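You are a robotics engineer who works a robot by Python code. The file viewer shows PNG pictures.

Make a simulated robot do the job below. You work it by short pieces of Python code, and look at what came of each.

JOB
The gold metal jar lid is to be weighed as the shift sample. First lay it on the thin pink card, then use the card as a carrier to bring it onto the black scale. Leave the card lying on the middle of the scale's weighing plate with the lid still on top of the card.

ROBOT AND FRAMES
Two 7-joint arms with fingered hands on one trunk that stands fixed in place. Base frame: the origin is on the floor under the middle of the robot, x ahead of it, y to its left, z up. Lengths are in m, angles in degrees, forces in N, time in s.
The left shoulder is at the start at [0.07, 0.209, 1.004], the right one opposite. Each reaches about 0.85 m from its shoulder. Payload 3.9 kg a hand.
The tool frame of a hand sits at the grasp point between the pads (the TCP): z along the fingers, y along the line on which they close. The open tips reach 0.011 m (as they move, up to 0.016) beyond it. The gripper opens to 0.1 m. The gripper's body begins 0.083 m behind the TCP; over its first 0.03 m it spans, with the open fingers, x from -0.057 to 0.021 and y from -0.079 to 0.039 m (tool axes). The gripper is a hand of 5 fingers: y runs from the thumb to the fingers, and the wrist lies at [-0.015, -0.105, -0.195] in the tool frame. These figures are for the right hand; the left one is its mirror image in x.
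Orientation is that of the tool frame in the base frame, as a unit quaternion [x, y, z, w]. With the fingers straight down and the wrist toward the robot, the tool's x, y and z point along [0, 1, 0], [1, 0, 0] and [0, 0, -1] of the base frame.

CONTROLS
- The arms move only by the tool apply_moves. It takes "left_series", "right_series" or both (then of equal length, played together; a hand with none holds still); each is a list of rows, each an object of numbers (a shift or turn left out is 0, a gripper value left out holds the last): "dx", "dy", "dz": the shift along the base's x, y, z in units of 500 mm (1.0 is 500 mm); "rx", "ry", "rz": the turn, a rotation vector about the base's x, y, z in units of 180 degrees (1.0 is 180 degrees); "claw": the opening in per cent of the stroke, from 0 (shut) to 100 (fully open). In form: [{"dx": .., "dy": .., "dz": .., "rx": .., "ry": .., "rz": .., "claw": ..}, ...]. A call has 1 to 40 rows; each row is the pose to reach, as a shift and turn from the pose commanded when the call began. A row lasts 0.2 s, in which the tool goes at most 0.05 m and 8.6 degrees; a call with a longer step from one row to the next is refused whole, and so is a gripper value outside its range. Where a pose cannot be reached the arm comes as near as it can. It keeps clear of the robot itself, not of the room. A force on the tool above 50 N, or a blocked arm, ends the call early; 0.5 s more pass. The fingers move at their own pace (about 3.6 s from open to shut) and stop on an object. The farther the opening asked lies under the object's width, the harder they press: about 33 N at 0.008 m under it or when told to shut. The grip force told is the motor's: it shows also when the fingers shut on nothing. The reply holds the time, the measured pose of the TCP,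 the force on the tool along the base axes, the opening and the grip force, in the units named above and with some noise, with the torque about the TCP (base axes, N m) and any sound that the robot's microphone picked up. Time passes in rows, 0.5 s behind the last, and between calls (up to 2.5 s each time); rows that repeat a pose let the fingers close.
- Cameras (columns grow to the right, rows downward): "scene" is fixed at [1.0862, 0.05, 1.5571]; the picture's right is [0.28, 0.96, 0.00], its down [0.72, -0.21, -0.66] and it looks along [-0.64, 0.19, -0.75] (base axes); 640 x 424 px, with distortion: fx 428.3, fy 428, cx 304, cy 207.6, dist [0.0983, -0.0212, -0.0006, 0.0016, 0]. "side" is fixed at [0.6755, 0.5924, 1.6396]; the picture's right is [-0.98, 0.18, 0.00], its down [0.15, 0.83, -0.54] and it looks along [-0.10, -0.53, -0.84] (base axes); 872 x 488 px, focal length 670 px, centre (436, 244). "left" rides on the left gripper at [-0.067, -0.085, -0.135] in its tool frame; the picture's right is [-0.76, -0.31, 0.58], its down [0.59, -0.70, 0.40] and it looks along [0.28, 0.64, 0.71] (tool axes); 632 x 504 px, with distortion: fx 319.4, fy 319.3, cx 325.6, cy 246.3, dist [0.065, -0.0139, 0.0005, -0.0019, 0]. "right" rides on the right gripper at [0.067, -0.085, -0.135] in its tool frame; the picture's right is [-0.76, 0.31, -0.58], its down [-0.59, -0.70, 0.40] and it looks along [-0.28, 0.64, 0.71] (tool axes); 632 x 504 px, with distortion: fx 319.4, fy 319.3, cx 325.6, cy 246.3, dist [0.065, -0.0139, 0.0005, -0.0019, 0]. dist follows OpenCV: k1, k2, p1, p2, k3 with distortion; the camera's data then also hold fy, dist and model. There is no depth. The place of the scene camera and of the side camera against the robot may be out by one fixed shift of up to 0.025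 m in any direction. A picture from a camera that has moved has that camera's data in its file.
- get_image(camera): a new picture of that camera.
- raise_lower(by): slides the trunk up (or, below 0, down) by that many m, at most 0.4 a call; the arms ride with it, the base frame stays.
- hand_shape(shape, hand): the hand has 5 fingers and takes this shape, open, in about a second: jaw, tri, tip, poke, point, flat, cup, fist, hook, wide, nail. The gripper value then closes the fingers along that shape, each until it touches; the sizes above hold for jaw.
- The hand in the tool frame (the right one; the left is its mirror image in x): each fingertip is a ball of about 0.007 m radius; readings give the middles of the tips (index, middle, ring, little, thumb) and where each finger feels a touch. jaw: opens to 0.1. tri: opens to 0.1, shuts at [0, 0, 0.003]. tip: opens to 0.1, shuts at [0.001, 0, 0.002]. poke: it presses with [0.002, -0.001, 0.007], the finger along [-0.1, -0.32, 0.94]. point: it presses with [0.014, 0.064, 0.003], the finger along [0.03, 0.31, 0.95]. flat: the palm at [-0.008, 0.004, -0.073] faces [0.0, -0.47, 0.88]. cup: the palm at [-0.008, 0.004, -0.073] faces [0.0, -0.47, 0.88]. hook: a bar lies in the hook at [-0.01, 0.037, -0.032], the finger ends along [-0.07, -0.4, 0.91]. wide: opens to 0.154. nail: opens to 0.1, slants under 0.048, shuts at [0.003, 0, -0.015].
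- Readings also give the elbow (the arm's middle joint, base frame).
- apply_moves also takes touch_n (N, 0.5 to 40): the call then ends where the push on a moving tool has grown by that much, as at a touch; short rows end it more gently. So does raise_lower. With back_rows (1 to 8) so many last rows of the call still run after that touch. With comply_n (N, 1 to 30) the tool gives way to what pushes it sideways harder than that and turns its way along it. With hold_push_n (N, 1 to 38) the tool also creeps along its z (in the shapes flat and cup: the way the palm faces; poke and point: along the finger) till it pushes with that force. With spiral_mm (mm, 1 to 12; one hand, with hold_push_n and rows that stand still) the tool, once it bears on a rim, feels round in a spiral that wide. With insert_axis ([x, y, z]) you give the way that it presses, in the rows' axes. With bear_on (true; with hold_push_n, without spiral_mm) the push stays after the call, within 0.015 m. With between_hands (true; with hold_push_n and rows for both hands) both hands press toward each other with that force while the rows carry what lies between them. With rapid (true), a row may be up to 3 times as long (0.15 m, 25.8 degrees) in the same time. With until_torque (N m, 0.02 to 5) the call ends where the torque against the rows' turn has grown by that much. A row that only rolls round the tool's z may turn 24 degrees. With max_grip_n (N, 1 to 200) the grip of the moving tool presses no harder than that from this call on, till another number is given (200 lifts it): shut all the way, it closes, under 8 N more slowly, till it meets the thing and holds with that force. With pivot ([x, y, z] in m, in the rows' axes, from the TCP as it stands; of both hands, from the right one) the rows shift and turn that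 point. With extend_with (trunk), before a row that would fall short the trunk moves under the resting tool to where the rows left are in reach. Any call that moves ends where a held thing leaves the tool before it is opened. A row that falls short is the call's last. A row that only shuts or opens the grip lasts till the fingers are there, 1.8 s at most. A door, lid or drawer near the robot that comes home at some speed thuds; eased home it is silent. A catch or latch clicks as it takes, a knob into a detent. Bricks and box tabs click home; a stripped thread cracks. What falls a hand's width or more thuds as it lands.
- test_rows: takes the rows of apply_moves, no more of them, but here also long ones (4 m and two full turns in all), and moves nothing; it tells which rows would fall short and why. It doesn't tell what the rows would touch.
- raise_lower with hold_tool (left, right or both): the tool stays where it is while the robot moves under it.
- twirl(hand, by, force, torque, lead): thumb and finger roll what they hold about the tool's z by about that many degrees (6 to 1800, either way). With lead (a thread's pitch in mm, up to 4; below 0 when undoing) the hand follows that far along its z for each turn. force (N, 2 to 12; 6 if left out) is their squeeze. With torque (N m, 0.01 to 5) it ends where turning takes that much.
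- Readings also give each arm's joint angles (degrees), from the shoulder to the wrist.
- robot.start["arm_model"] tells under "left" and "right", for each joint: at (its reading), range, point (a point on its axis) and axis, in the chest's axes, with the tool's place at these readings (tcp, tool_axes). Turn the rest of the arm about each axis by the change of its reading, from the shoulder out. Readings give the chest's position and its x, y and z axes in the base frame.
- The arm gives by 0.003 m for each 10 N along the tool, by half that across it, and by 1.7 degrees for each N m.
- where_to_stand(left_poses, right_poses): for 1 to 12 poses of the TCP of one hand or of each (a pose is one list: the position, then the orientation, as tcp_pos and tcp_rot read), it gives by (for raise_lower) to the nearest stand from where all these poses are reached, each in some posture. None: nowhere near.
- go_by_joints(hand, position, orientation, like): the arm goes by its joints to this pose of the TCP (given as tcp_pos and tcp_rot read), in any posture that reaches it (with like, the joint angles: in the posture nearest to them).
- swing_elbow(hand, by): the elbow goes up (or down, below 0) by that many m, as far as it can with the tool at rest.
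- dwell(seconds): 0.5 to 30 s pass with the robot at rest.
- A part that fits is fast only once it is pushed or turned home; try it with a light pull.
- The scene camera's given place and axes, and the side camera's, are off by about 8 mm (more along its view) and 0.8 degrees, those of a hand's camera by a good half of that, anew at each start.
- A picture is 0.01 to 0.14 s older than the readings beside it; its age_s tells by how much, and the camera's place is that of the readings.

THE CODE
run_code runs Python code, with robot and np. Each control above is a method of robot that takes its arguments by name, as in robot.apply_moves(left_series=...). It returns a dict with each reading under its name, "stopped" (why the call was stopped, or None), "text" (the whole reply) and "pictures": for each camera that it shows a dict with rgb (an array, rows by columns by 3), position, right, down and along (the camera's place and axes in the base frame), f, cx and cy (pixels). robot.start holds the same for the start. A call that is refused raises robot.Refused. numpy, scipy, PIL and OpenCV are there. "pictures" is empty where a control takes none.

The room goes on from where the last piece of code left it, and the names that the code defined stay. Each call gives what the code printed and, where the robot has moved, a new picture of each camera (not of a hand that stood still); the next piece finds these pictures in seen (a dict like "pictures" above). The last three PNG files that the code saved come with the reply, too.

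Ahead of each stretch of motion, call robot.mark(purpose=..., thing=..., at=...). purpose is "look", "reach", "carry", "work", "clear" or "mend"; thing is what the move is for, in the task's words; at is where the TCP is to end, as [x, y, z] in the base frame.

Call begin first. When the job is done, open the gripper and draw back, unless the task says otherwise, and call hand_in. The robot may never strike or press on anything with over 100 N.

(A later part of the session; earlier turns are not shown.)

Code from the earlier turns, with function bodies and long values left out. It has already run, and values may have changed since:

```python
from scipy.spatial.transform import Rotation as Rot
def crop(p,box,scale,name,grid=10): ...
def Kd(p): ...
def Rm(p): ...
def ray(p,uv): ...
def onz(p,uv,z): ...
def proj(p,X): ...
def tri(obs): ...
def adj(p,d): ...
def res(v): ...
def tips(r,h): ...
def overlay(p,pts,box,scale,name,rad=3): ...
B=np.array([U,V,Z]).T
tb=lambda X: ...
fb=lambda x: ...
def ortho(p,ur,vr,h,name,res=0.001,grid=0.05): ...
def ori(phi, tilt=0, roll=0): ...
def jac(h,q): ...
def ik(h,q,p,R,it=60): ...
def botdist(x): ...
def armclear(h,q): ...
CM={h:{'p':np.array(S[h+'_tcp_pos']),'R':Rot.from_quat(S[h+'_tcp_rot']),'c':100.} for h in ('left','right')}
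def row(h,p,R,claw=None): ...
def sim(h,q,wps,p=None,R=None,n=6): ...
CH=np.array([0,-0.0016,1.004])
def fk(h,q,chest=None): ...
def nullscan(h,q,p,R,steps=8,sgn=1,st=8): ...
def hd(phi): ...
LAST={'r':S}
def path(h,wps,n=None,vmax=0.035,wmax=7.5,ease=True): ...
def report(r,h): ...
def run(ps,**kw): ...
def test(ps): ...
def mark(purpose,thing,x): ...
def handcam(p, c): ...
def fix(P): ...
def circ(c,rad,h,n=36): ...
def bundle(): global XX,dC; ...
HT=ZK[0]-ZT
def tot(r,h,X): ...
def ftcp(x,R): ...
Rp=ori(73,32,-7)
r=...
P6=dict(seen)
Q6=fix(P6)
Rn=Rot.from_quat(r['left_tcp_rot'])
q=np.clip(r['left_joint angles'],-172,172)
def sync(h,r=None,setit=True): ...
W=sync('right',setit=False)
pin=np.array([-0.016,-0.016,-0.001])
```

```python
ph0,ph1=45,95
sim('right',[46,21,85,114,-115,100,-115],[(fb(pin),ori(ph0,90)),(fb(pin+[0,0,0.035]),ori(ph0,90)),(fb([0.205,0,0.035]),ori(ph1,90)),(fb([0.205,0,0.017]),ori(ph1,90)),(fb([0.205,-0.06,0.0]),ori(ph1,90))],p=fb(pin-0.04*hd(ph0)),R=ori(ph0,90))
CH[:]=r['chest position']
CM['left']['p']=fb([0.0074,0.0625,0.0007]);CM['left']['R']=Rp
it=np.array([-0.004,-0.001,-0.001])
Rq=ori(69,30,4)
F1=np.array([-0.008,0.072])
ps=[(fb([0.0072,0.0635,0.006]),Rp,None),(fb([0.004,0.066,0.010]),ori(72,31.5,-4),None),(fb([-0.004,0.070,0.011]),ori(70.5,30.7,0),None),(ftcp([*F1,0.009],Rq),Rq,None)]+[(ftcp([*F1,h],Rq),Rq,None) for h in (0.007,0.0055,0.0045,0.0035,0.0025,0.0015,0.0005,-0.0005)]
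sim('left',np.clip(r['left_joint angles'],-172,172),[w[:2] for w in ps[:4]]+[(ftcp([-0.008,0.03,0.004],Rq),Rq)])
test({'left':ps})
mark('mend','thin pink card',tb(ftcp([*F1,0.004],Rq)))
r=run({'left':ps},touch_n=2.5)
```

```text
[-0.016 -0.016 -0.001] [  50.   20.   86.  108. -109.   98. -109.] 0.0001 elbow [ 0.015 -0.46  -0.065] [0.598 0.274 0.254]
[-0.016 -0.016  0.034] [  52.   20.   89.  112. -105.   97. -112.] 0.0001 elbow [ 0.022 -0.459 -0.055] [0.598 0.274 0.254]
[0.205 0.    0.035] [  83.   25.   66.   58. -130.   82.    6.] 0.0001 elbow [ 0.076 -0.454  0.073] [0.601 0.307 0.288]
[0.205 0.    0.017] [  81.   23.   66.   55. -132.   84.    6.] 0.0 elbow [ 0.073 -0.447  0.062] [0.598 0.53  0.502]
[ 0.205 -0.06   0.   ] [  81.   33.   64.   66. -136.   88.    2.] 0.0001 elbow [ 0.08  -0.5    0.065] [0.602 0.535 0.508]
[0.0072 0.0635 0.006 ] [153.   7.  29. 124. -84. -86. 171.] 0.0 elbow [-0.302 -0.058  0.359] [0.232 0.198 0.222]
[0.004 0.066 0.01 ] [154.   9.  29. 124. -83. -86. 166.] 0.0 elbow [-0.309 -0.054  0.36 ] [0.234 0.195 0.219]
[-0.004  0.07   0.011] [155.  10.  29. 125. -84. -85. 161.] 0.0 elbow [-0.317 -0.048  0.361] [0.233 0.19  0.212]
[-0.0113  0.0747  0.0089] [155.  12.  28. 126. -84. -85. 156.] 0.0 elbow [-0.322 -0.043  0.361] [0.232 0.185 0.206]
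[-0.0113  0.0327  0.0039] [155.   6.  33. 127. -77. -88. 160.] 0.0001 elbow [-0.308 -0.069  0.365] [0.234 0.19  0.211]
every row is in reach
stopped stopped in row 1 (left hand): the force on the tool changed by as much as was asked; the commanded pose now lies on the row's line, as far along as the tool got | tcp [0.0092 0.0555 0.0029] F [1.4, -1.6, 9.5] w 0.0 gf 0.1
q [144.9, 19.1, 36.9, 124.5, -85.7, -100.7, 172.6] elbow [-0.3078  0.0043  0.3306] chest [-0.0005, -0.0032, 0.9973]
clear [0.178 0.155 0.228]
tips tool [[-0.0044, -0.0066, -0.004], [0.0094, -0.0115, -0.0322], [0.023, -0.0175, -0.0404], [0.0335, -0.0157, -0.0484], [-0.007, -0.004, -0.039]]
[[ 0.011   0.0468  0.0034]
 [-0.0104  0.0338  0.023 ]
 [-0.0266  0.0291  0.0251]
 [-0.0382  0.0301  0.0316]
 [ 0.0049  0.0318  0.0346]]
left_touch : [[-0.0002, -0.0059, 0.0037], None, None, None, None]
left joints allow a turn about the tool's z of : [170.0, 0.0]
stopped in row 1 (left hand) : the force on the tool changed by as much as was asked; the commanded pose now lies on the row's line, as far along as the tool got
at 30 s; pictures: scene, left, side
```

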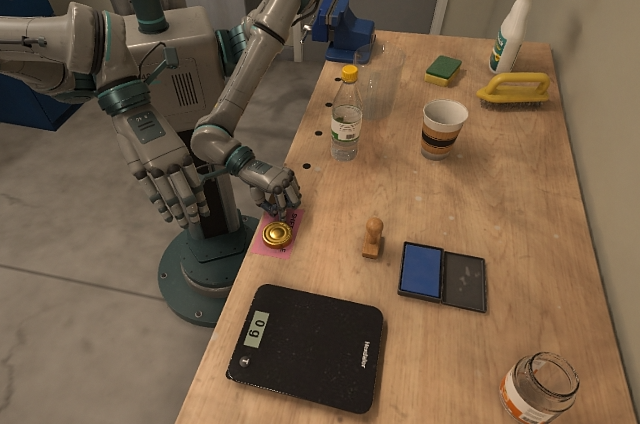

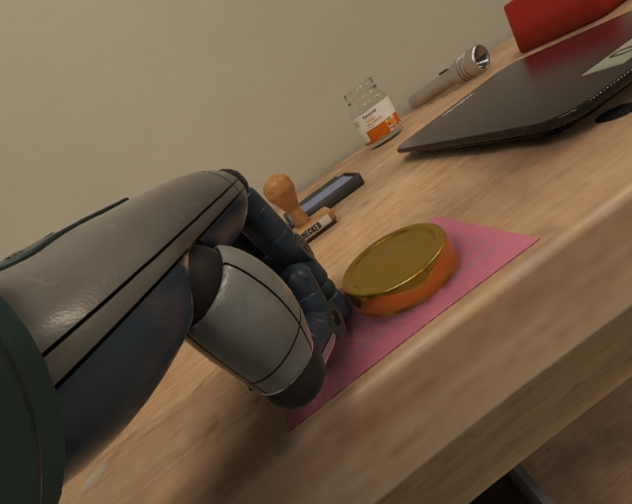

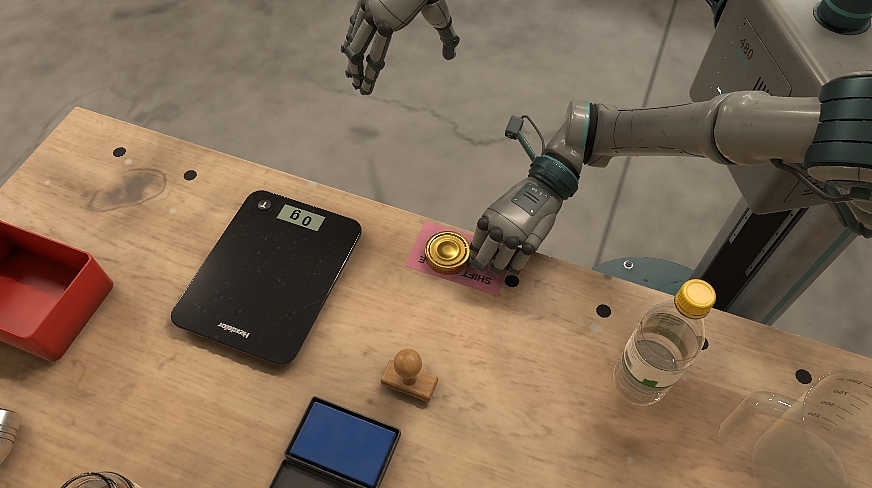

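```python
CM['left']['R']=Rp
W=sync('left',setit=False)
for dz in (0.01,0.02):
    t=robot.test_rows(left_series=[dict(dz=dz/0.5,**{k:v for k,v in row('left',CM['left']['p'],Rq).items() if k[0]=='r'})])
    W=np.array(t['left fingertips at the last pose, as now bent (base frame)']);pp=W-Rq.apply(r['left_fingertips']);print(t['text'].split('\n')[0],tb(pp.mean(0))-[0,0,dz],pp.std(0))
print(np.degrees((Rot.from_quat(r['left_tcp_rot'])*Rp.inv()).as_rotvec()))
P7=dict(seen);Q7=fix(P7)
ortho(Q7['side'],(-0.06,0.14),(-0.04,0.11),HT,'a.png',res=0.0002,grid=0.01)
if 'left' in Q7: ortho(Q7['left'],(-0.06,0.14),(-0.04,0.11),HT,'c.png',res=0.0002,grid=0.01)
```

```text
every row is in reach cmd [0.0073 0.0628 0.0036] spread [0.0004 0.0006 0.0006] mine [0.0092 0.0555 0.0029] meas [0.0092 0.0555 0.0029]
every row is in reach [0.0072 0.0626 0.0035] [0.0004 0.0006 0.0007]
every row is in reach [0.0072 0.0626 0.0035] [0.0004 0.0006 0.0007]
[-0.0918  0.2999 -1.0126]
at 30 s; pictures: scene, side, a.png, c.png
```

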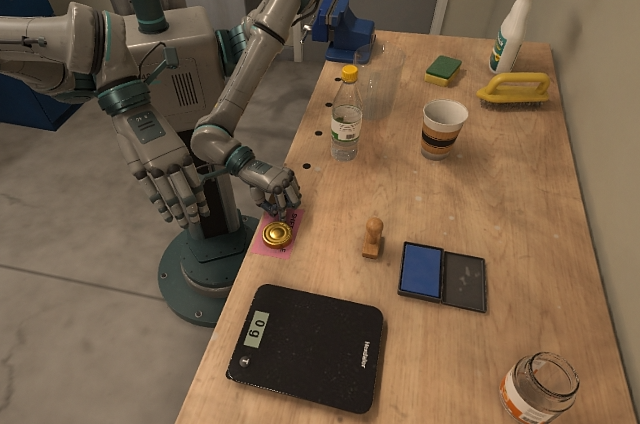

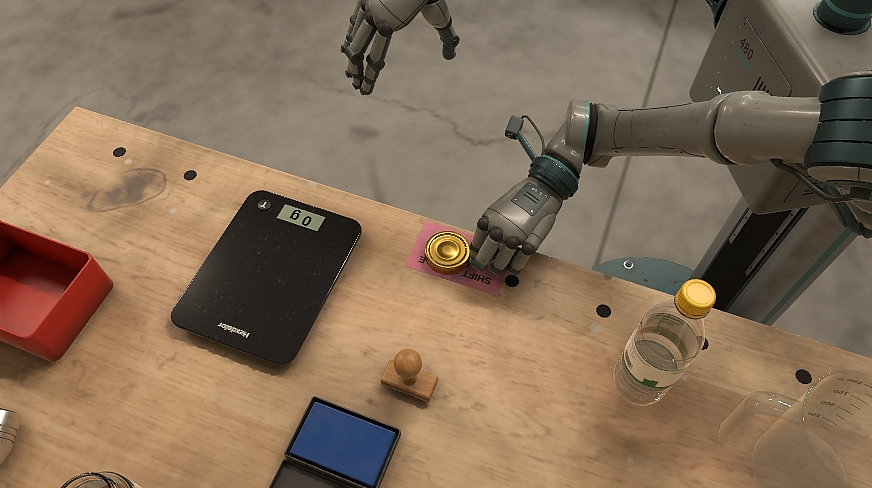

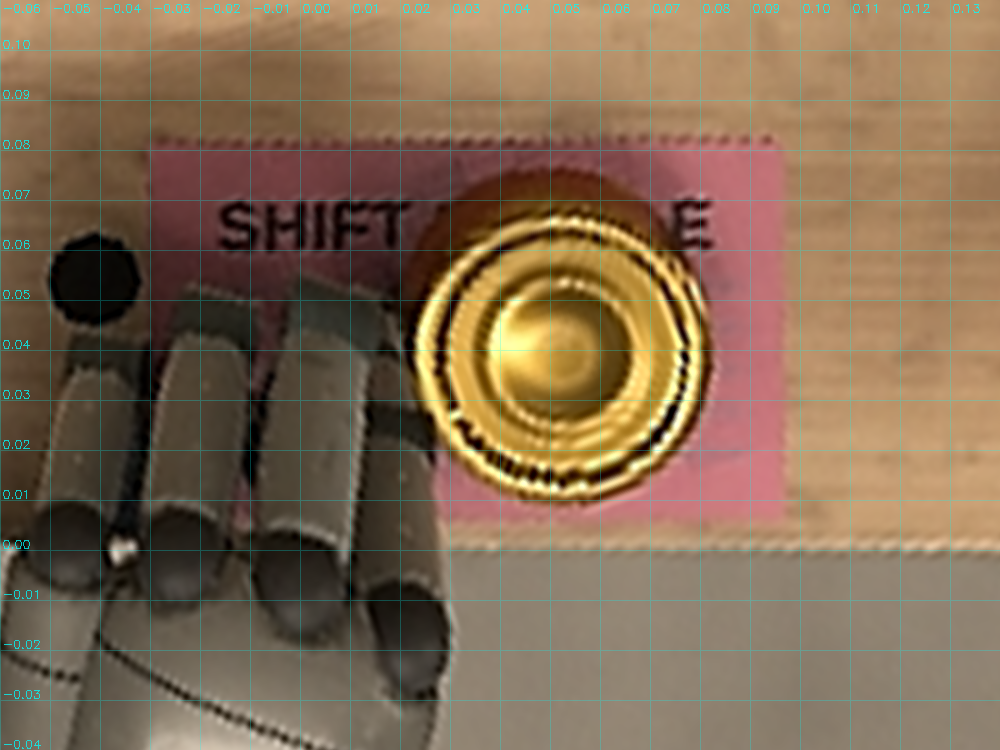

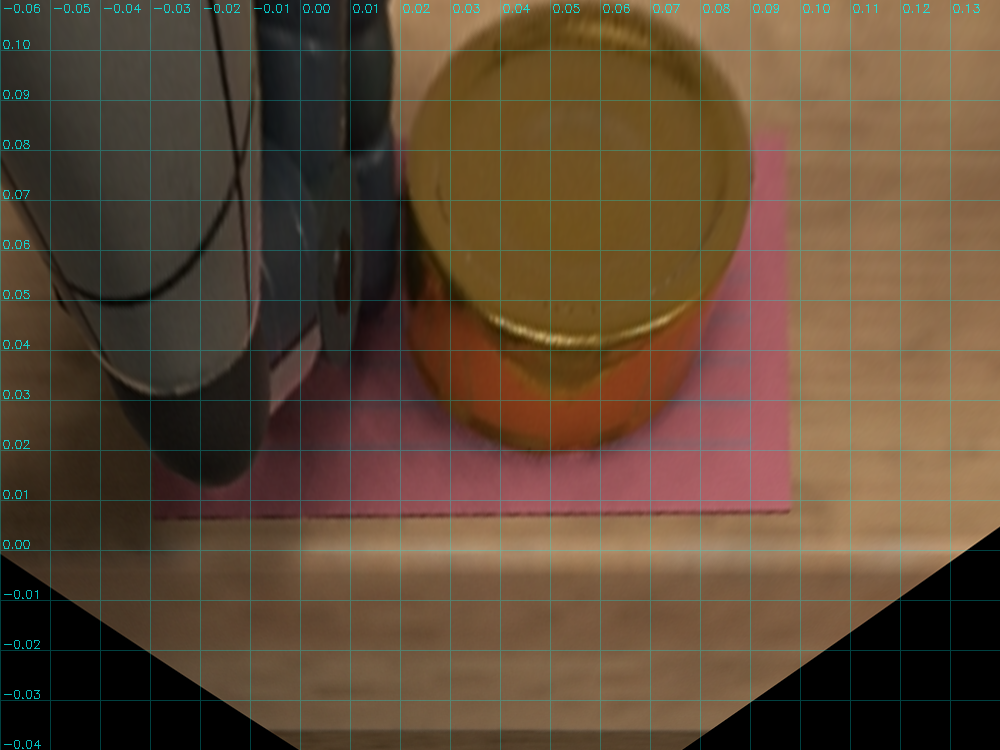

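```python
CM['left']['p']=fb([0.0073,0.0627,0.0036]);CM['left']['R']=Rp
F1=np.array([-0.008,0.068])
ps=[(fb([0.006,0.0627,0.015]),ori(72.5,32,-5),None),(fb([0.002,0.065,0.019]),ori(71.5,31.3,-2),None),(fb([-0.005,0.068,0.018]),ori(70,30.7,1),None),(ftcp([*F1,0.014],Rq),Rq,None)]
test({'left':ps})
mark('mend','thin pink card',tb(ftcp([*F1,0.004],Rq)))
r=run({'left':ps})
```

```text
every row is in reach
stopped None | tcp [-0.0111  0.0697  0.0145] F [-0.2, -0.8, -0.1] w 0.0 gf 0.1
q [153.9, 15.7, 31.1, 125.9, -83.6, -89.5, 155.5] elbow [-0.3279 -0.0274  0.3581] chest [-0.0007, 0.0004, 0.9969]
clear [0.221 0.176 0.208]
tips tool [[-0.0034, 0.0011, 0.0], [0.0094, -0.0115, -0.0322], [0.023, -0.0175, -0.0404], [0.0335, -0.0157, -0.0484], [-0.007, -0.004, -0.039]]
[[-0.0075  0.0693  0.0148]
 [-0.0278  0.0484  0.0374]
 [-0.0435  0.0445  0.0425]
 [-0.0536  0.0459  0.051 ]
 [-0.0108  0.0451  0.0459]]
left joints allow a turn about the tool's z of : [80.0, -40.0]
at 31 s; pictures: scene, left, side
```

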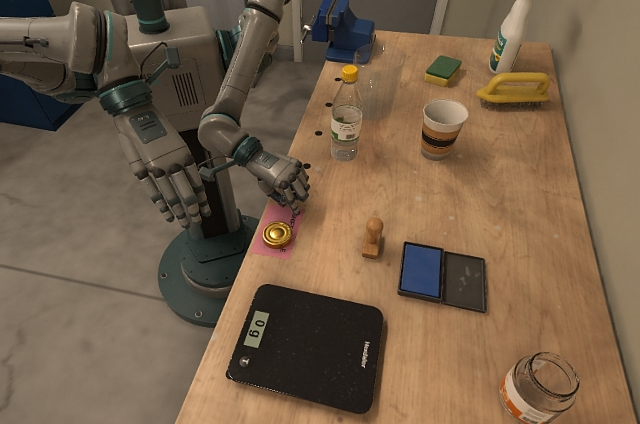

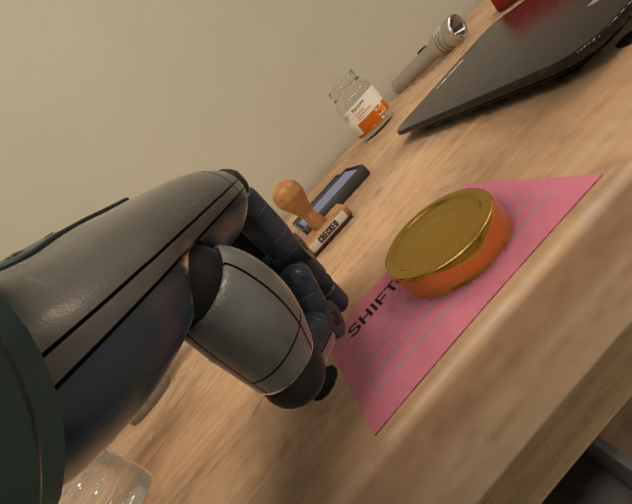

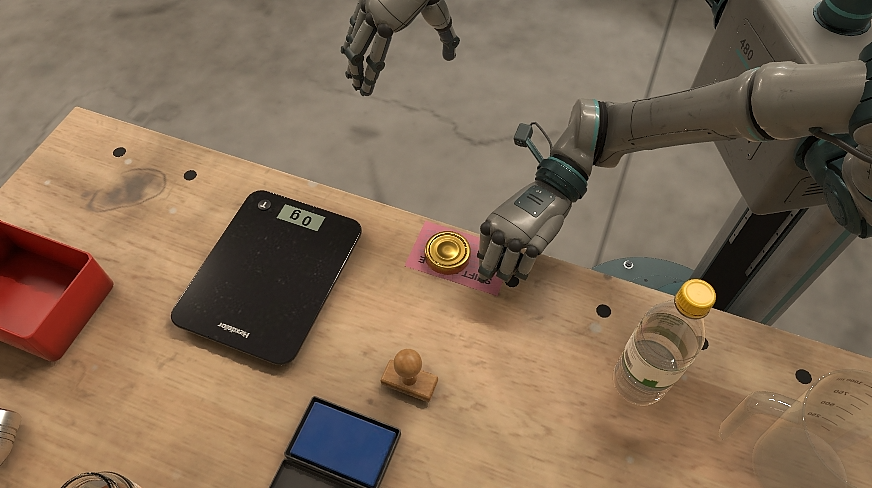

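```python
it=np.array([-0.0033,0.0015,0.0])
ps=[(ftcp([*F1,h],Rq),Rq,None) for h in (0.010,0.007,0.0055,0.0045,0.0035,0.0025,0.0015,0.0005,-0.0005)]
r=run({'left':ps},touch_n=2.5)
CM['left']['R']=Rq;sync('left')
p0=CM['left']['p'].copy();f0=tb(p0+Rq.apply(it))
Rq2=ori(74,30,4)
wps=[(ftcp(f0+[0,-0.034,0],Rq2),Rq2)]
q=sim('left',r['left_joint angles'],wps)
if r['stopped'] and r.get('left_touch') and all(t is None for t in r['left_touch'][1:]) and q[6]<168:
    mark('work','thin pink card',tb(wps[0][0]))
    r=run({'left':path('left',wps,vmax=0.005)},hold_push_n=3)
```

```text
stopped stopped in row 8 (left hand): the force on the tool changed by as much as was asked; the commanded pose now lies on the row's line, as far along as the tool got | tcp [-0.0131  0.0665  0.0025] F [0.7, 0.2, 0.4] w 0.0 gf 0.0
q [152.8, 14.1, 30.8, 126.4, -84.0, -89.4, 157.9] elbow [-0.3199 -0.0296  0.3568] chest [-0.0008, 0.0003, 0.9968]
clear [0.219 0.179 0.21 ]
tips tool [[-0.0027, 0.0023, 0.0001], [0.0094, -0.0115, -0.0322], [0.023, -0.0175, -0.0404], [0.0335, -0.0157, -0.0484], [-0.007, -0.004, -0.039]]
[[-0.0098  0.0674  0.0034]
 [-0.0299  0.0451  0.0253]
 [-0.0456  0.0413  0.0304]
 [-0.0557  0.0426  0.0389]
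 [-0.0129  0.0419  0.0338]]
left_touch : [[-0.0028, -0.0003, 0.005], None, None, None, None]
left joints allow a turn about the tool's z of : [80.0, -30.0]
stopped in row 8 (left hand) : the force on the tool changed by as much as was asked; the commanded pose now lies on the row's line, as far along as the tool got
every row is in reach cmd [-0.0116  0.0683  0.0032] spread [0.0003 0.0003 0.0004] mine [-0.0131  0.0665  0.0025] meas [-0.0131  0.0665  0.0025]
[-0.0116  0.034   0.0032] [152.   6.  35. 123. -71. -94. 163.] 0.0002 elbow [-0.296 -0.064  0.359] [0.221 0.184 0.217]
stopped None | tcp [-0.0127  0.0339  0.0031] F [0.2, 0.7, 8.5] w 0.0 gf 0.1
q [152.9, 5.9, 34.6, 124.0, -72.0, -93.0, 162.7] elbow [-0.296  -0.0634  0.3602] chest [0.0, -0.0013, 0.9962]
clear [0.237 0.215 0.248]
tips tool [[-0.0027, 0.0023, 0.0001], [0.0094, -0.0115, -0.0322], [0.023, -0.0175, -0.0404], [0.0335, -0.0157, -0.0484], [-0.007, -0.004, -0.039]]
[[-0.0094  0.0351  0.004 ]
 [-0.0275  0.0111  0.0258]
 [-0.0429  0.0059  0.0309]
 [-0.0531  0.0064  0.0394]
 [-0.0103  0.0093  0.0343]]
left_touch : [[-0.0053, 0.0044, 0.0065], None, None, None, None]
left joints allow a turn about the tool's z of : [240.0, -20.0]
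at 36 s; pictures: scene, left, side
```

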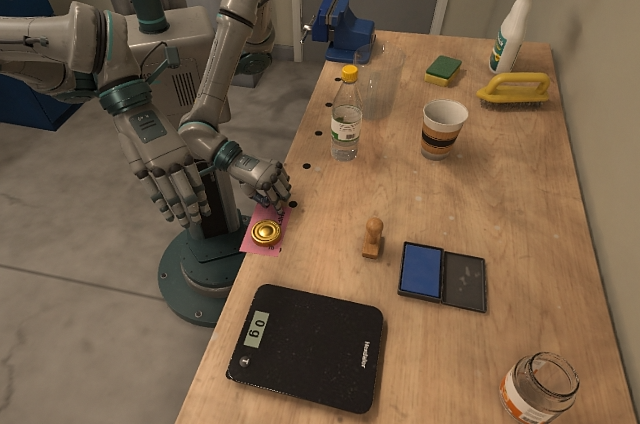

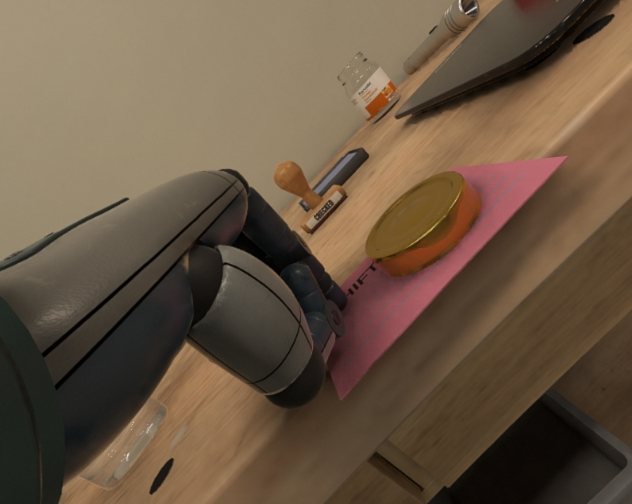

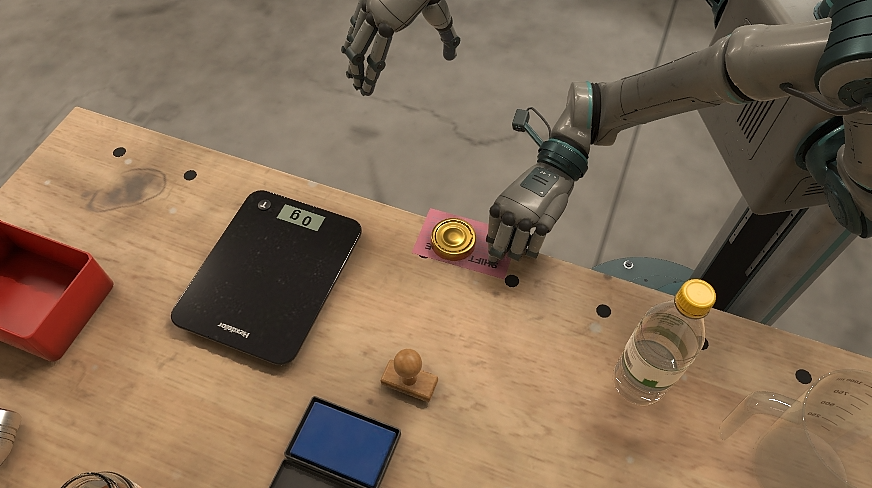

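```python
P8=dict(seen);P8['right']=robot.get_image(camera='right')['pictures']['right'];Q8=fix(P8);r8=r
ortho(Q8['side'],(-0.06,0.14),(-0.05,0.09),HT,'a.png',res=0.0002,grid=0.01)
ortho(Q8['left'],(-0.06,0.14),(-0.05,0.09),HT,'b.png',res=0.0002,grid=0.01)
ortho(Q8['right'],(-0.06,0.14),(-0.05,0.09),HT,'c.png',res=0.0002,grid=0.01)
```

```text
at 36 s; pictures: a.png, b.png, c.png
```

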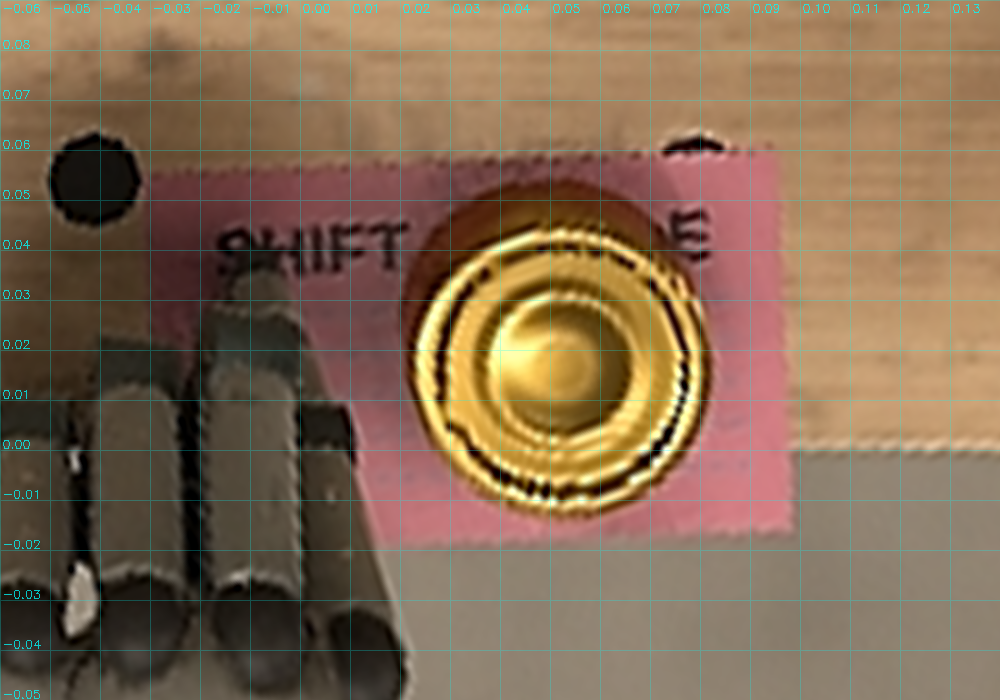

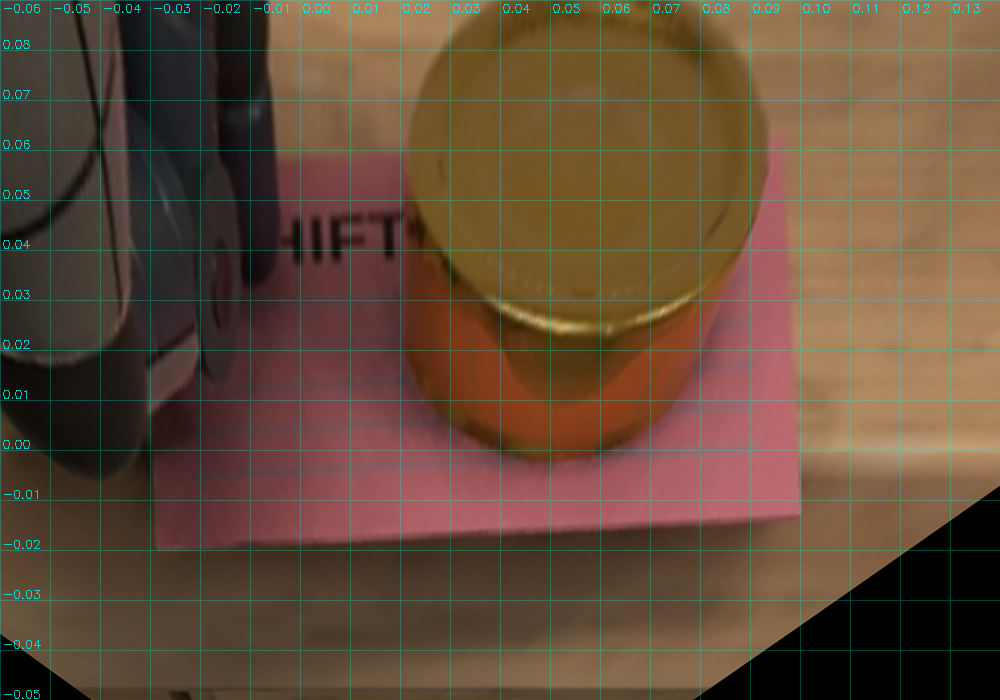

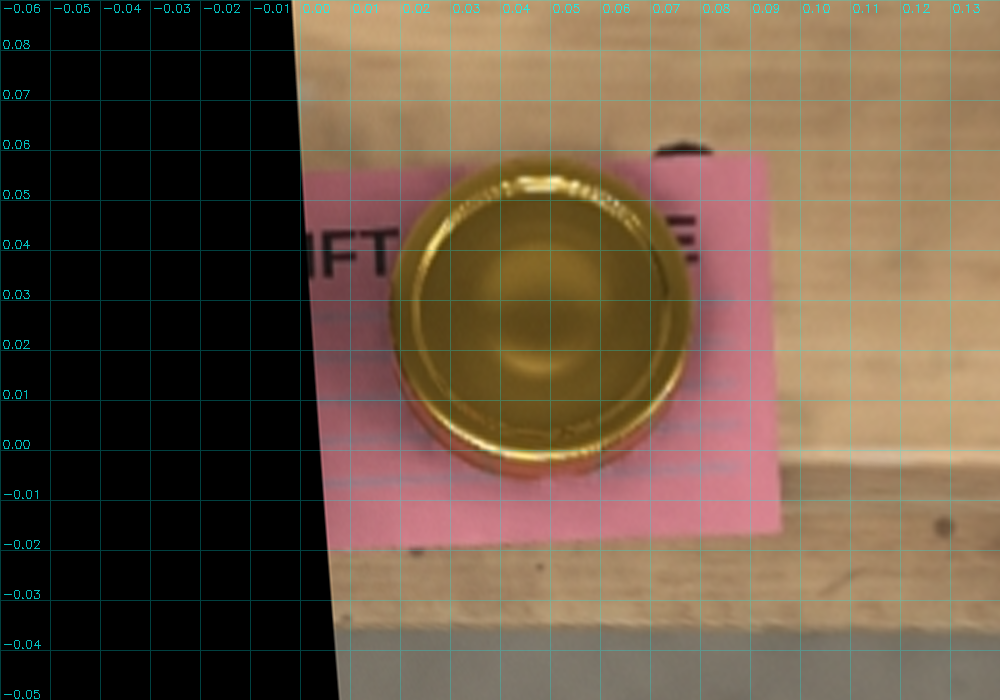

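```python
CM['left']['R']=Rq2;sync('left')
p0=CM['left']['p'].copy()
ps=[(p0+B@np.array([0,-dv,dh]),Rq2,None) for dv,dh in ((0.001,0.0006),(0.003,0.0008),(0.0055,0.0008),(0.0075,0.0008),(0.0088,0.0008))]
mark('work','thin pink card',tb(ps[-1][0]))
r=run({'left':ps})
```

```text
every row is in reach cmd [-0.0126  0.0344 -0.0006] spread [0.0003 0.0003 0.0004] mine [-0.0127  0.0339  0.0031] meas [-0.0127  0.0339  0.0031]
stopped None | tcp [-0.0107  0.0243  0.0028] F [0.8, 1.5, 8.6] w 0.0 gf 0.1
q [153.3, 4.4, 35.6, 124.1, -70.3, -93.3, 163.4] elbow [-0.2954 -0.0741  0.3618] chest [-0.0001, -0.0013, 0.9962]
clear [0.243 0.223 0.256]
tips tool [[-0.0031, 0.0006, -0.0001], [0.0094, -0.0115, -0.0322], [0.023, -0.0175, -0.0404], [0.0335, -0.0157, -0.0484], [-0.007, -0.004, -0.039]]
[[-0.0076  0.0239  0.003 ]
 [-0.0257  0.0015  0.0255]
 [-0.041  -0.0036  0.0305]
 [-0.0513 -0.0032  0.039 ]
 [-0.0085 -0.0003  0.034 ]]
left_touch : [[-0.005, 0.0017, 0.0069], None, None, None, None]
left joints allow a turn about the tool's z of : [230.0, -20.0]
at 37 s; pictures: scene, left, side
```

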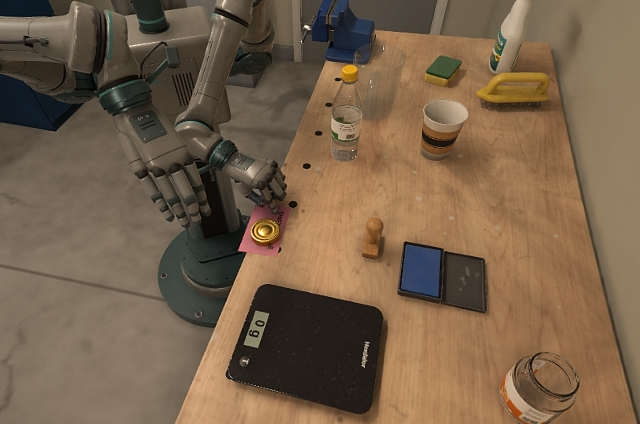

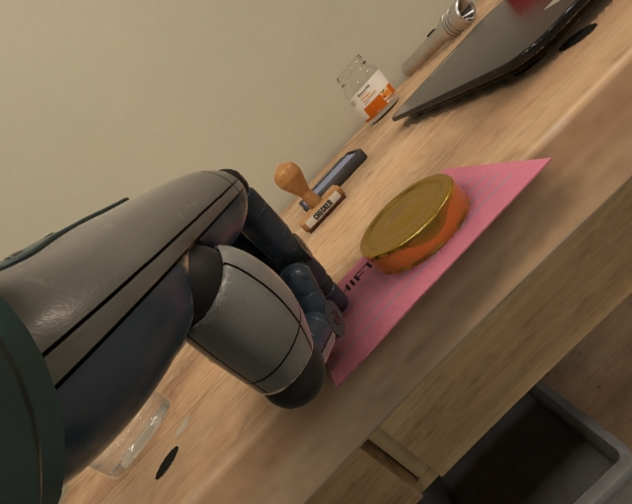

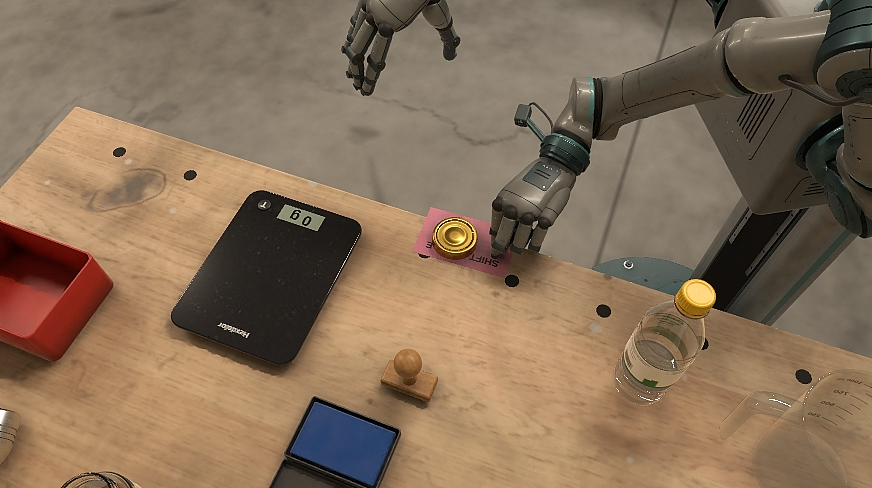

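```python
P9=dict(seen);Q9=fix(P9);r9=r
ortho(Q9['side'],(-0.06,0.14),(-0.05,0.09),HT,'a.png',res=0.0002,grid=0.01)
ortho(Q9['left'],(-0.06,0.14),(-0.05,0.09),HT,'b.png',res=0.0002,grid=0.01)
```

```text
at 37 s; pictures: a.png, b.png
```

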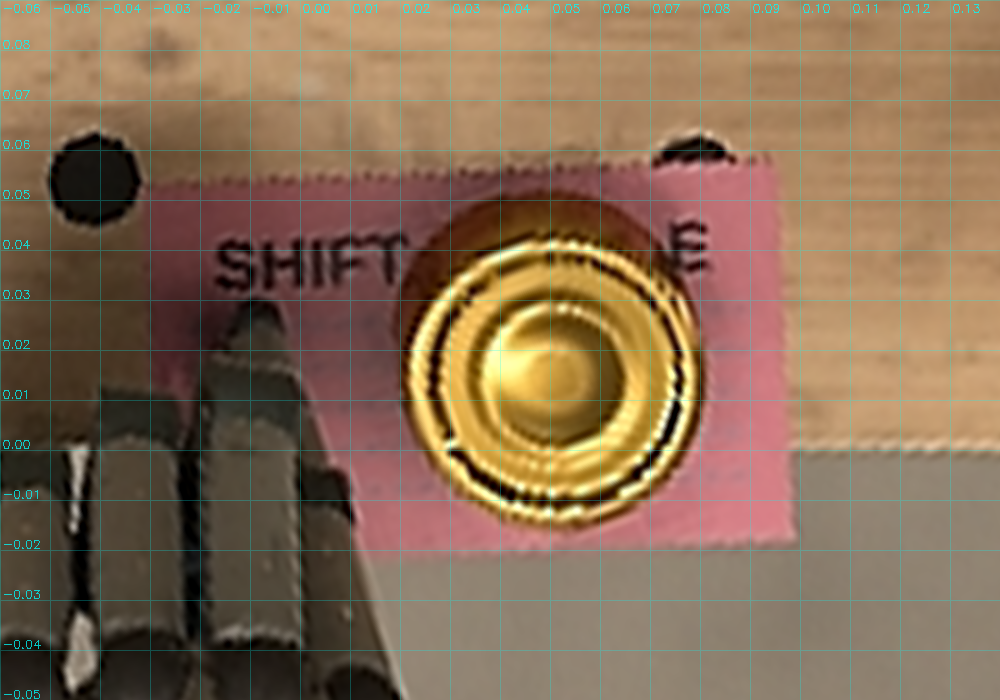

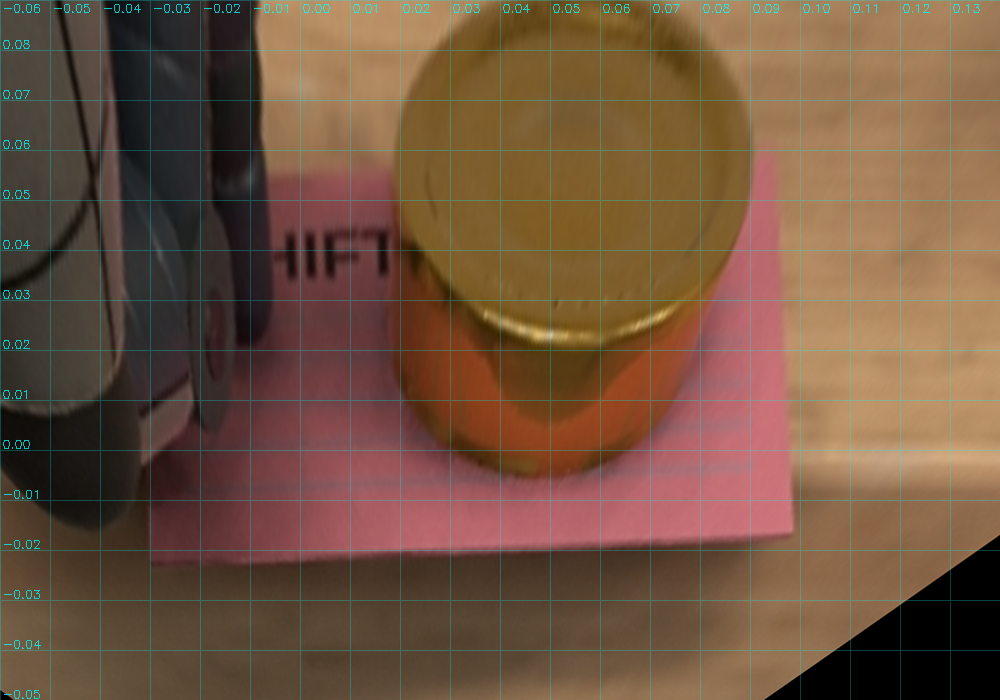

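```python
f0=tb(CM['left']['p']+Rq2.apply(it));print(f0)
Rq3=ori(74,36,4)
ps=[(ftcp(f0+[0,0,0.0012],ori(74,33,4)),ori(74,33,4),None),(ftcp(f0+[0,-0.0005,0.0018],Rq3),Rq3,None)]+[(ftcp(f0+[0,-dv,0.0018],Rq3),Rq3,None) for dv in (0.0015,0.003,0.0045,0.006)]
q=sim('left',r['left_joint angles'],[ps[-1][:2]])
test({'left':ps})
if q[6]<170:
    mark('work','thin pink card',tb(ps[-1][0]))
    r=run({'left':ps})
    Qx=fix({c:robot.get_image(camera=c)['pictures'][c] for c in ('side','left')})
    ortho(Qx['side'],(-0.06,0.14),(-0.05,0.09),HT,'a.png',res=0.0002,grid=0.01)
    ortho(Qx['left'],(-0.06,0.14),(-0.05,0.09),HT,'b.png',res=0.0002,grid=0.01)
```

```text
[-0.009   0.026   0.0007]
[-0.0125  0.0197  0.0018] [154.  -2.  35. 125. -70. -96. 170.] 0.0001 elbow [-0.279 -0.101  0.36 ] [0.245 0.226 0.256]
every row is in reach
stopped None | tcp [-0.012   0.0198  0.0031] F [0.4, 0.4, 2.9] w 0.0 gf 0.1
q [153.7, -2.0, 35.2, 124.8, -70.0, -95.4, 169.6] elbow [-0.2806 -0.1032  0.3612] chest [0.0004, -0.0012, 0.9961]
clear [0.258 0.244 0.265]
tips tool [[-0.0033, 0.0029, -0.0004], [0.0094, -0.0115, -0.0322], [0.023, -0.0175, -0.0404], [0.0335, -0.0157, -0.0484], [-0.007, -0.004, -0.039]]
[[-0.0081  0.0208  0.0049]
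 [-0.0276 -0.005   0.023 ]
 [-0.0432 -0.0105  0.0271]
 [-0.0536 -0.0108  0.0353]
 [-0.0107 -0.0079  0.0317]]
left_touch : [[-0.0026, -0.0011, 0.0037], None, None, None, None]
left joints allow a turn about the tool's z of : [220.0, -10.0]
at 39 s; pictures: scene, left, side, a.png, b.png
```

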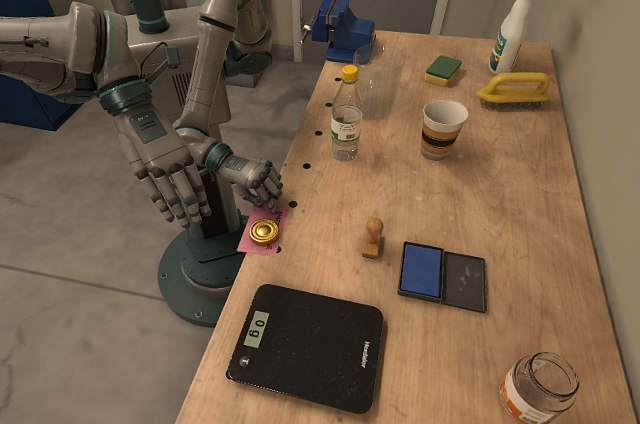

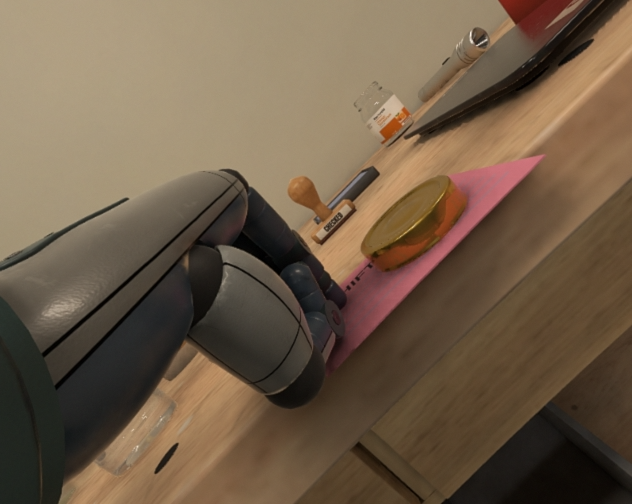

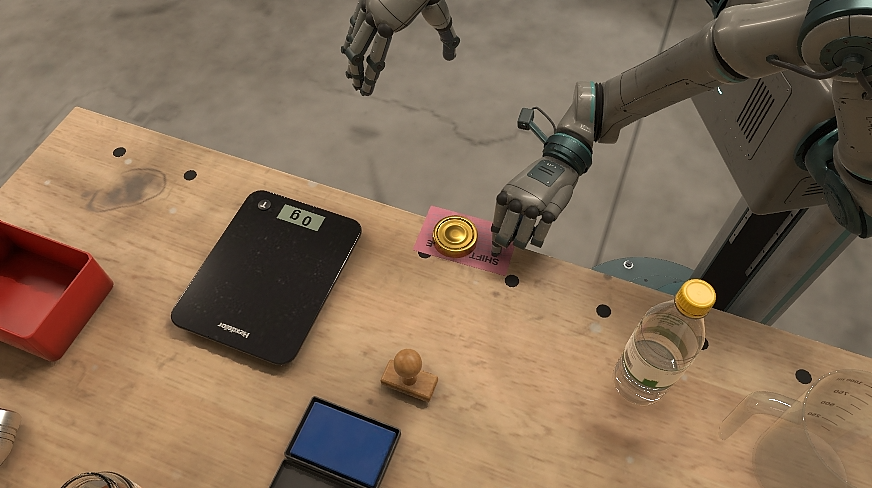

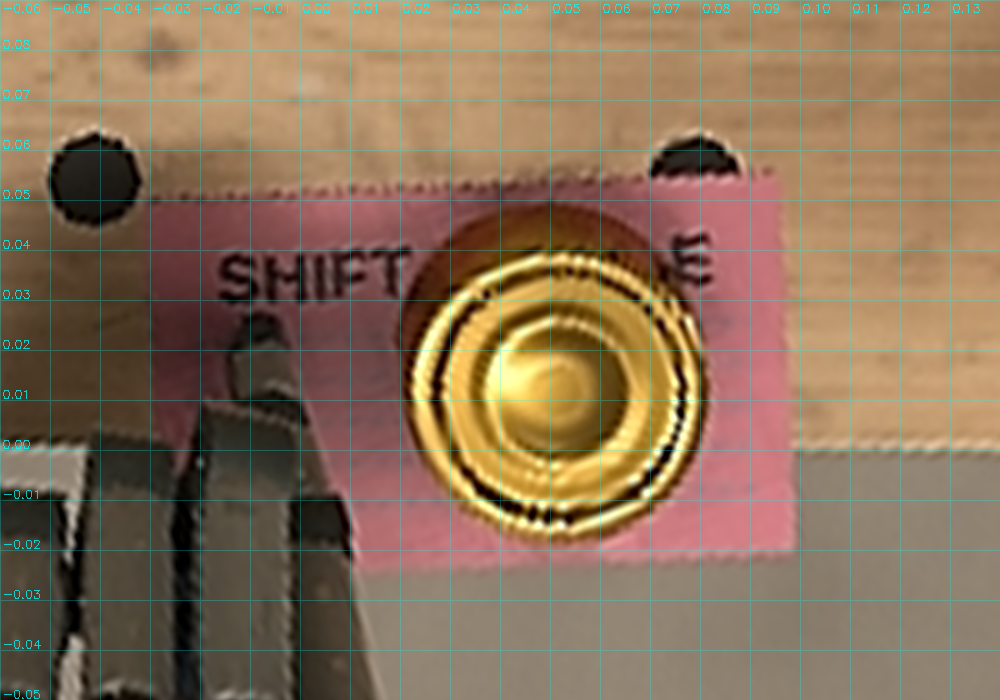

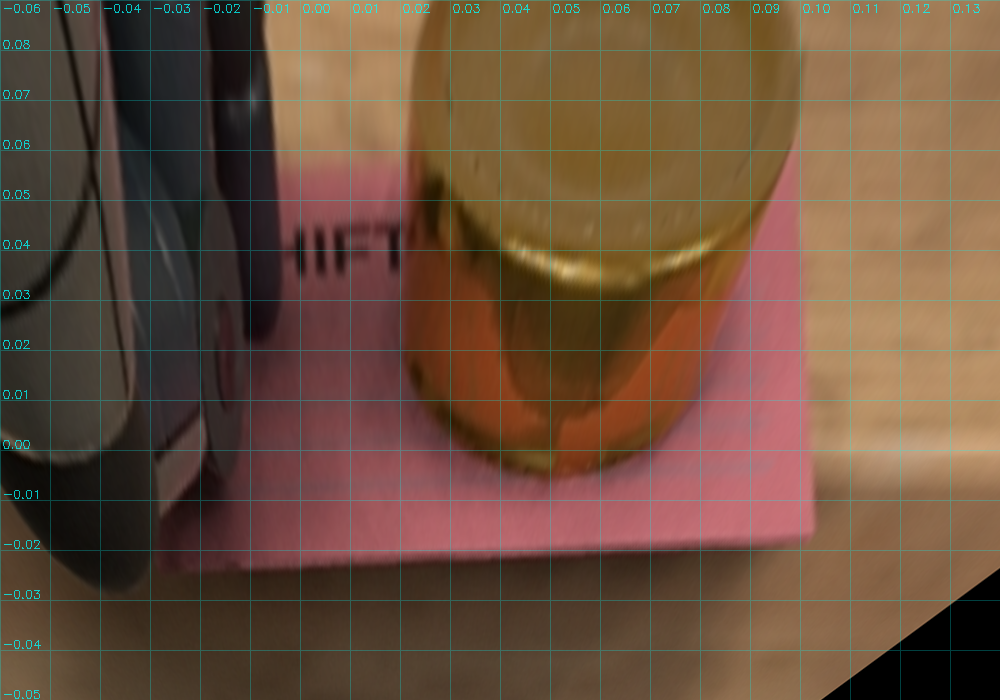

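```python
qL=r['left_joint angles'];qR=np.clip(r['right_joint angles'],-172,172)
for w in ([(fb([-0.012,0.02,0.03]),ori(72,34,4)),(fb([0.0,0.06,0.12]),ori(55,28,4))],[(fb([-0.012,0.02,0.03]),ori(72,34,4)),(fb([0.02,0.05,0.13]),ori(55,25,4))]):
    sim('left',qL,w)
ph0=47
pin=np.array([-0.0135,-0.0135,HT+0.001])
pre=pin-0.05*hd(ph0)+[0,-0.01,0.01]
qT,e=ik('right',[42,22,88,114,-115,95,-110],fb(pre),ori(ph0,90));print(qT,e)
for t in np.linspace(0,1,11):
    p,R,pts=fk('right',qR+(qT-qR)*t);print(round(t,1),tb(p).round(3),'z',(R[:,2]@B).round(2),'wrist',tb(pts[5]).round(3),'cam',tb(p+R@[0.067,-0.085,-0.135]).round(3))
print('rows + swing')
for mid in ((fb([0.12,-0.075,0.13]),ori(52,35)),(fb([0.10,-0.075,0.10]),ori(52,55))):
    q=sim('right',qR,[mid])
    nullscan('right',q,*mid,9,-1,25)
```

```text
[-0.012  0.02   0.03 ] [158.   4.  37. 126. -70. -95. 163.] 0.0001 elbow [-0.308 -0.086  0.371] [0.259 0.237 0.259]
[-0.    0.06  0.12] [165.  33.  37. 125. -85. -83. 126.] 0.0 elbow [-0.417  0.009  0.351] [0.248 0.176 0.199]
[-0.012  0.02   0.03 ] [158.   4.  37. 126. -70. -95. 163.] 0.0001 elbow [-0.308 -0.086  0.371] [0.259 0.237 0.259]
[0.02 0.05 0.13] [161.  30.  41. 119. -79. -84. 122.] 0.0 elbow [-0.398  0.006  0.352] [0.238 0.182 0.222]
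[  42.5771   25.7772   88.9605  119.6074 -113.434    94.1329 -112.4595] 2.644307943972441e-06
0.0 [ 0.143 -0.059  0.198] z [-0.01  0.01 -1.  ] wrist [ 0.09  -0.151  0.392] cam [ 0.039 -0.083  0.334]
0.1 [ 0.185 -0.063  0.119] z [ 0.13 -0.11 -0.99] wrist [ 0.098 -0.127  0.313] cam [ 0.061 -0.063  0.24 ]
0.2 [ 0.213 -0.063  0.054] z [ 0.28 -0.19 -0.94] wrist [ 0.094 -0.112  0.235] cam [ 0.072 -0.053  0.153]
0.3 [ 0.226 -0.056  0.003] z [ 0.44 -0.19 -0.88] wrist [ 0.08  -0.105  0.162] cam [ 0.07  -0.048  0.077]
0.4 [ 0.222 -0.043 -0.037] z [ 0.58 -0.13 -0.81] wrist [ 0.056 -0.106  0.096] cam [ 0.056 -0.046  0.013]
0.5 [ 0.201 -0.027 -0.063] z [ 0.68 -0.01 -0.73] wrist [ 0.024 -0.114  0.039] cam [ 0.03  -0.045 -0.038]
0.6 [ 0.164 -0.012 -0.076] z [ 0.75  0.16 -0.64] wrist [-0.012 -0.128 -0.008] cam [-0.005 -0.048 -0.074]
0.7 [ 0.116 -0.003 -0.075] z [ 0.78  0.34 -0.52] wrist [-0.052 -0.145 -0.046] cam [-0.048 -0.054 -0.095]
0.8 [ 0.062 -0.007 -0.058] z [ 0.77  0.51 -0.38] wrist [-0.093 -0.166 -0.072] cam [-0.095 -0.067 -0.101]
0.9 [ 0.006 -0.026 -0.029] z [ 0.73  0.65 -0.21] wrist [-0.132 -0.189 -0.089] cam [-0.143 -0.086 -0.093]
1.0 [-0.048 -0.06   0.009] z [0.68 0.73 0.  ] wrist [-0.17  -0.213 -0.096] cam [-0.189 -0.113 -0.076]
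rows + swing
[ 0.12  -0.075  0.13 ] [ 137.   42.   62.  120.   34.   53. -108.] 0.0 elbow [ 0.031 -0.575  0.272] [0.612 0.41  0.393]
    [ 137.   42.   62.  120.   34.   53. -108.] 0.0 elbow [ 0.031 -0.575  0.272] [0.613 0.41  0.393]
    [ 123.   46.   77.  120.   30.   61. -119.] 0.0 elbow [ 0.056 -0.575  0.227] [0.613 0.41  0.393]
    [ 108.   47.   92.  120.   25.   68. -129.] 0.0002 elbow [ 0.073 -0.569  0.182] [0.613 0.41  0.393]
    [  94.   45.  106.  120.   20.   76. -139.] 0.0001 elbow [ 0.082 -0.557  0.136] [0.613 0.41  0.393]
    [  80.   41.  121.  120.   13.   83. -149.] 0.0002 elbow [ 0.084 -0.538  0.088] [0.613 0.41  0.393]
    [  68.   34.  133.  120.    5.   91. -161.] 0.0 elbow [ 0.076 -0.511  0.038] [0.613 0.41  0.393]
    [  60.   26.  142.  120.   -3.   97. -172.] 0.0 elbow [ 0.061 -0.482 -0.001] [0.61  0.41  0.393]
    [  60.   26.  142.  120.   -3.   97. -172.] 0.0 elbow [ 0.061 -0.482 -0.001] [0.61  0.41  0.393]
    [  60.   26.  142.  120.   -3.   97. -172.] 0.0 elbow [ 0.061 -0.482 -0.001] [0.61  0.41  0.393]
[ 0.1   -0.075  0.1  ] [126.  44.  58. 132. -18.  71. -85.] 0.0 elbow [ 0.055 -0.568  0.233] [0.613 0.402 0.383]
    [126.  44.  58. 132. -18.  71. -85.] 0.0 elbow [ 0.055 -0.568  0.233] [0.613 0.404 0.384]
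    [111.  49.  73. 132. -19.  71. -97.] 0.0 elbow [ 0.071 -0.578  0.18 ] [0.613 0.404 0.384]
    [  94.   50.   88.  132.  -19.   71. -108.] 0.0 elbow [ 0.078 -0.58   0.129] [0.613 0.404 0.384]
    [  78.   49.  104.  132.  -20.   71. -118.] 0.0002 elbow [ 0.077 -0.577  0.077] [0.613 0.404 0.384]
    [  62.   45.  118.  132.  -21.   71. -130.] 0.0 elbow [ 0.067 -0.567  0.024] [0.613 0.404 0.384]
    [  48.   38.  132.  132.  -21.   71. -143.] 0.0 elbow [ 0.044 -0.549 -0.033] [0.613 0.404 0.384]
    [  36.   27.  142.  132.  -22.   70. -158.] 0.0 elbow [ 0.006 -0.519 -0.087] [0.613 0.404 0.384]
    [  31.   20.  147.  132.  -22.   70. -166.] 0.0 elbow [-0.021 -0.499 -0.111] [0.612 0.404 0.384]
    [  31.   20.  147.  132.  -22.   70. -166.] 0.0 elbow [-0.021 -0.499 -0.111] [0.612 0.404 0.384]
at 39 s; pictures: none, as the robot has not moved
```

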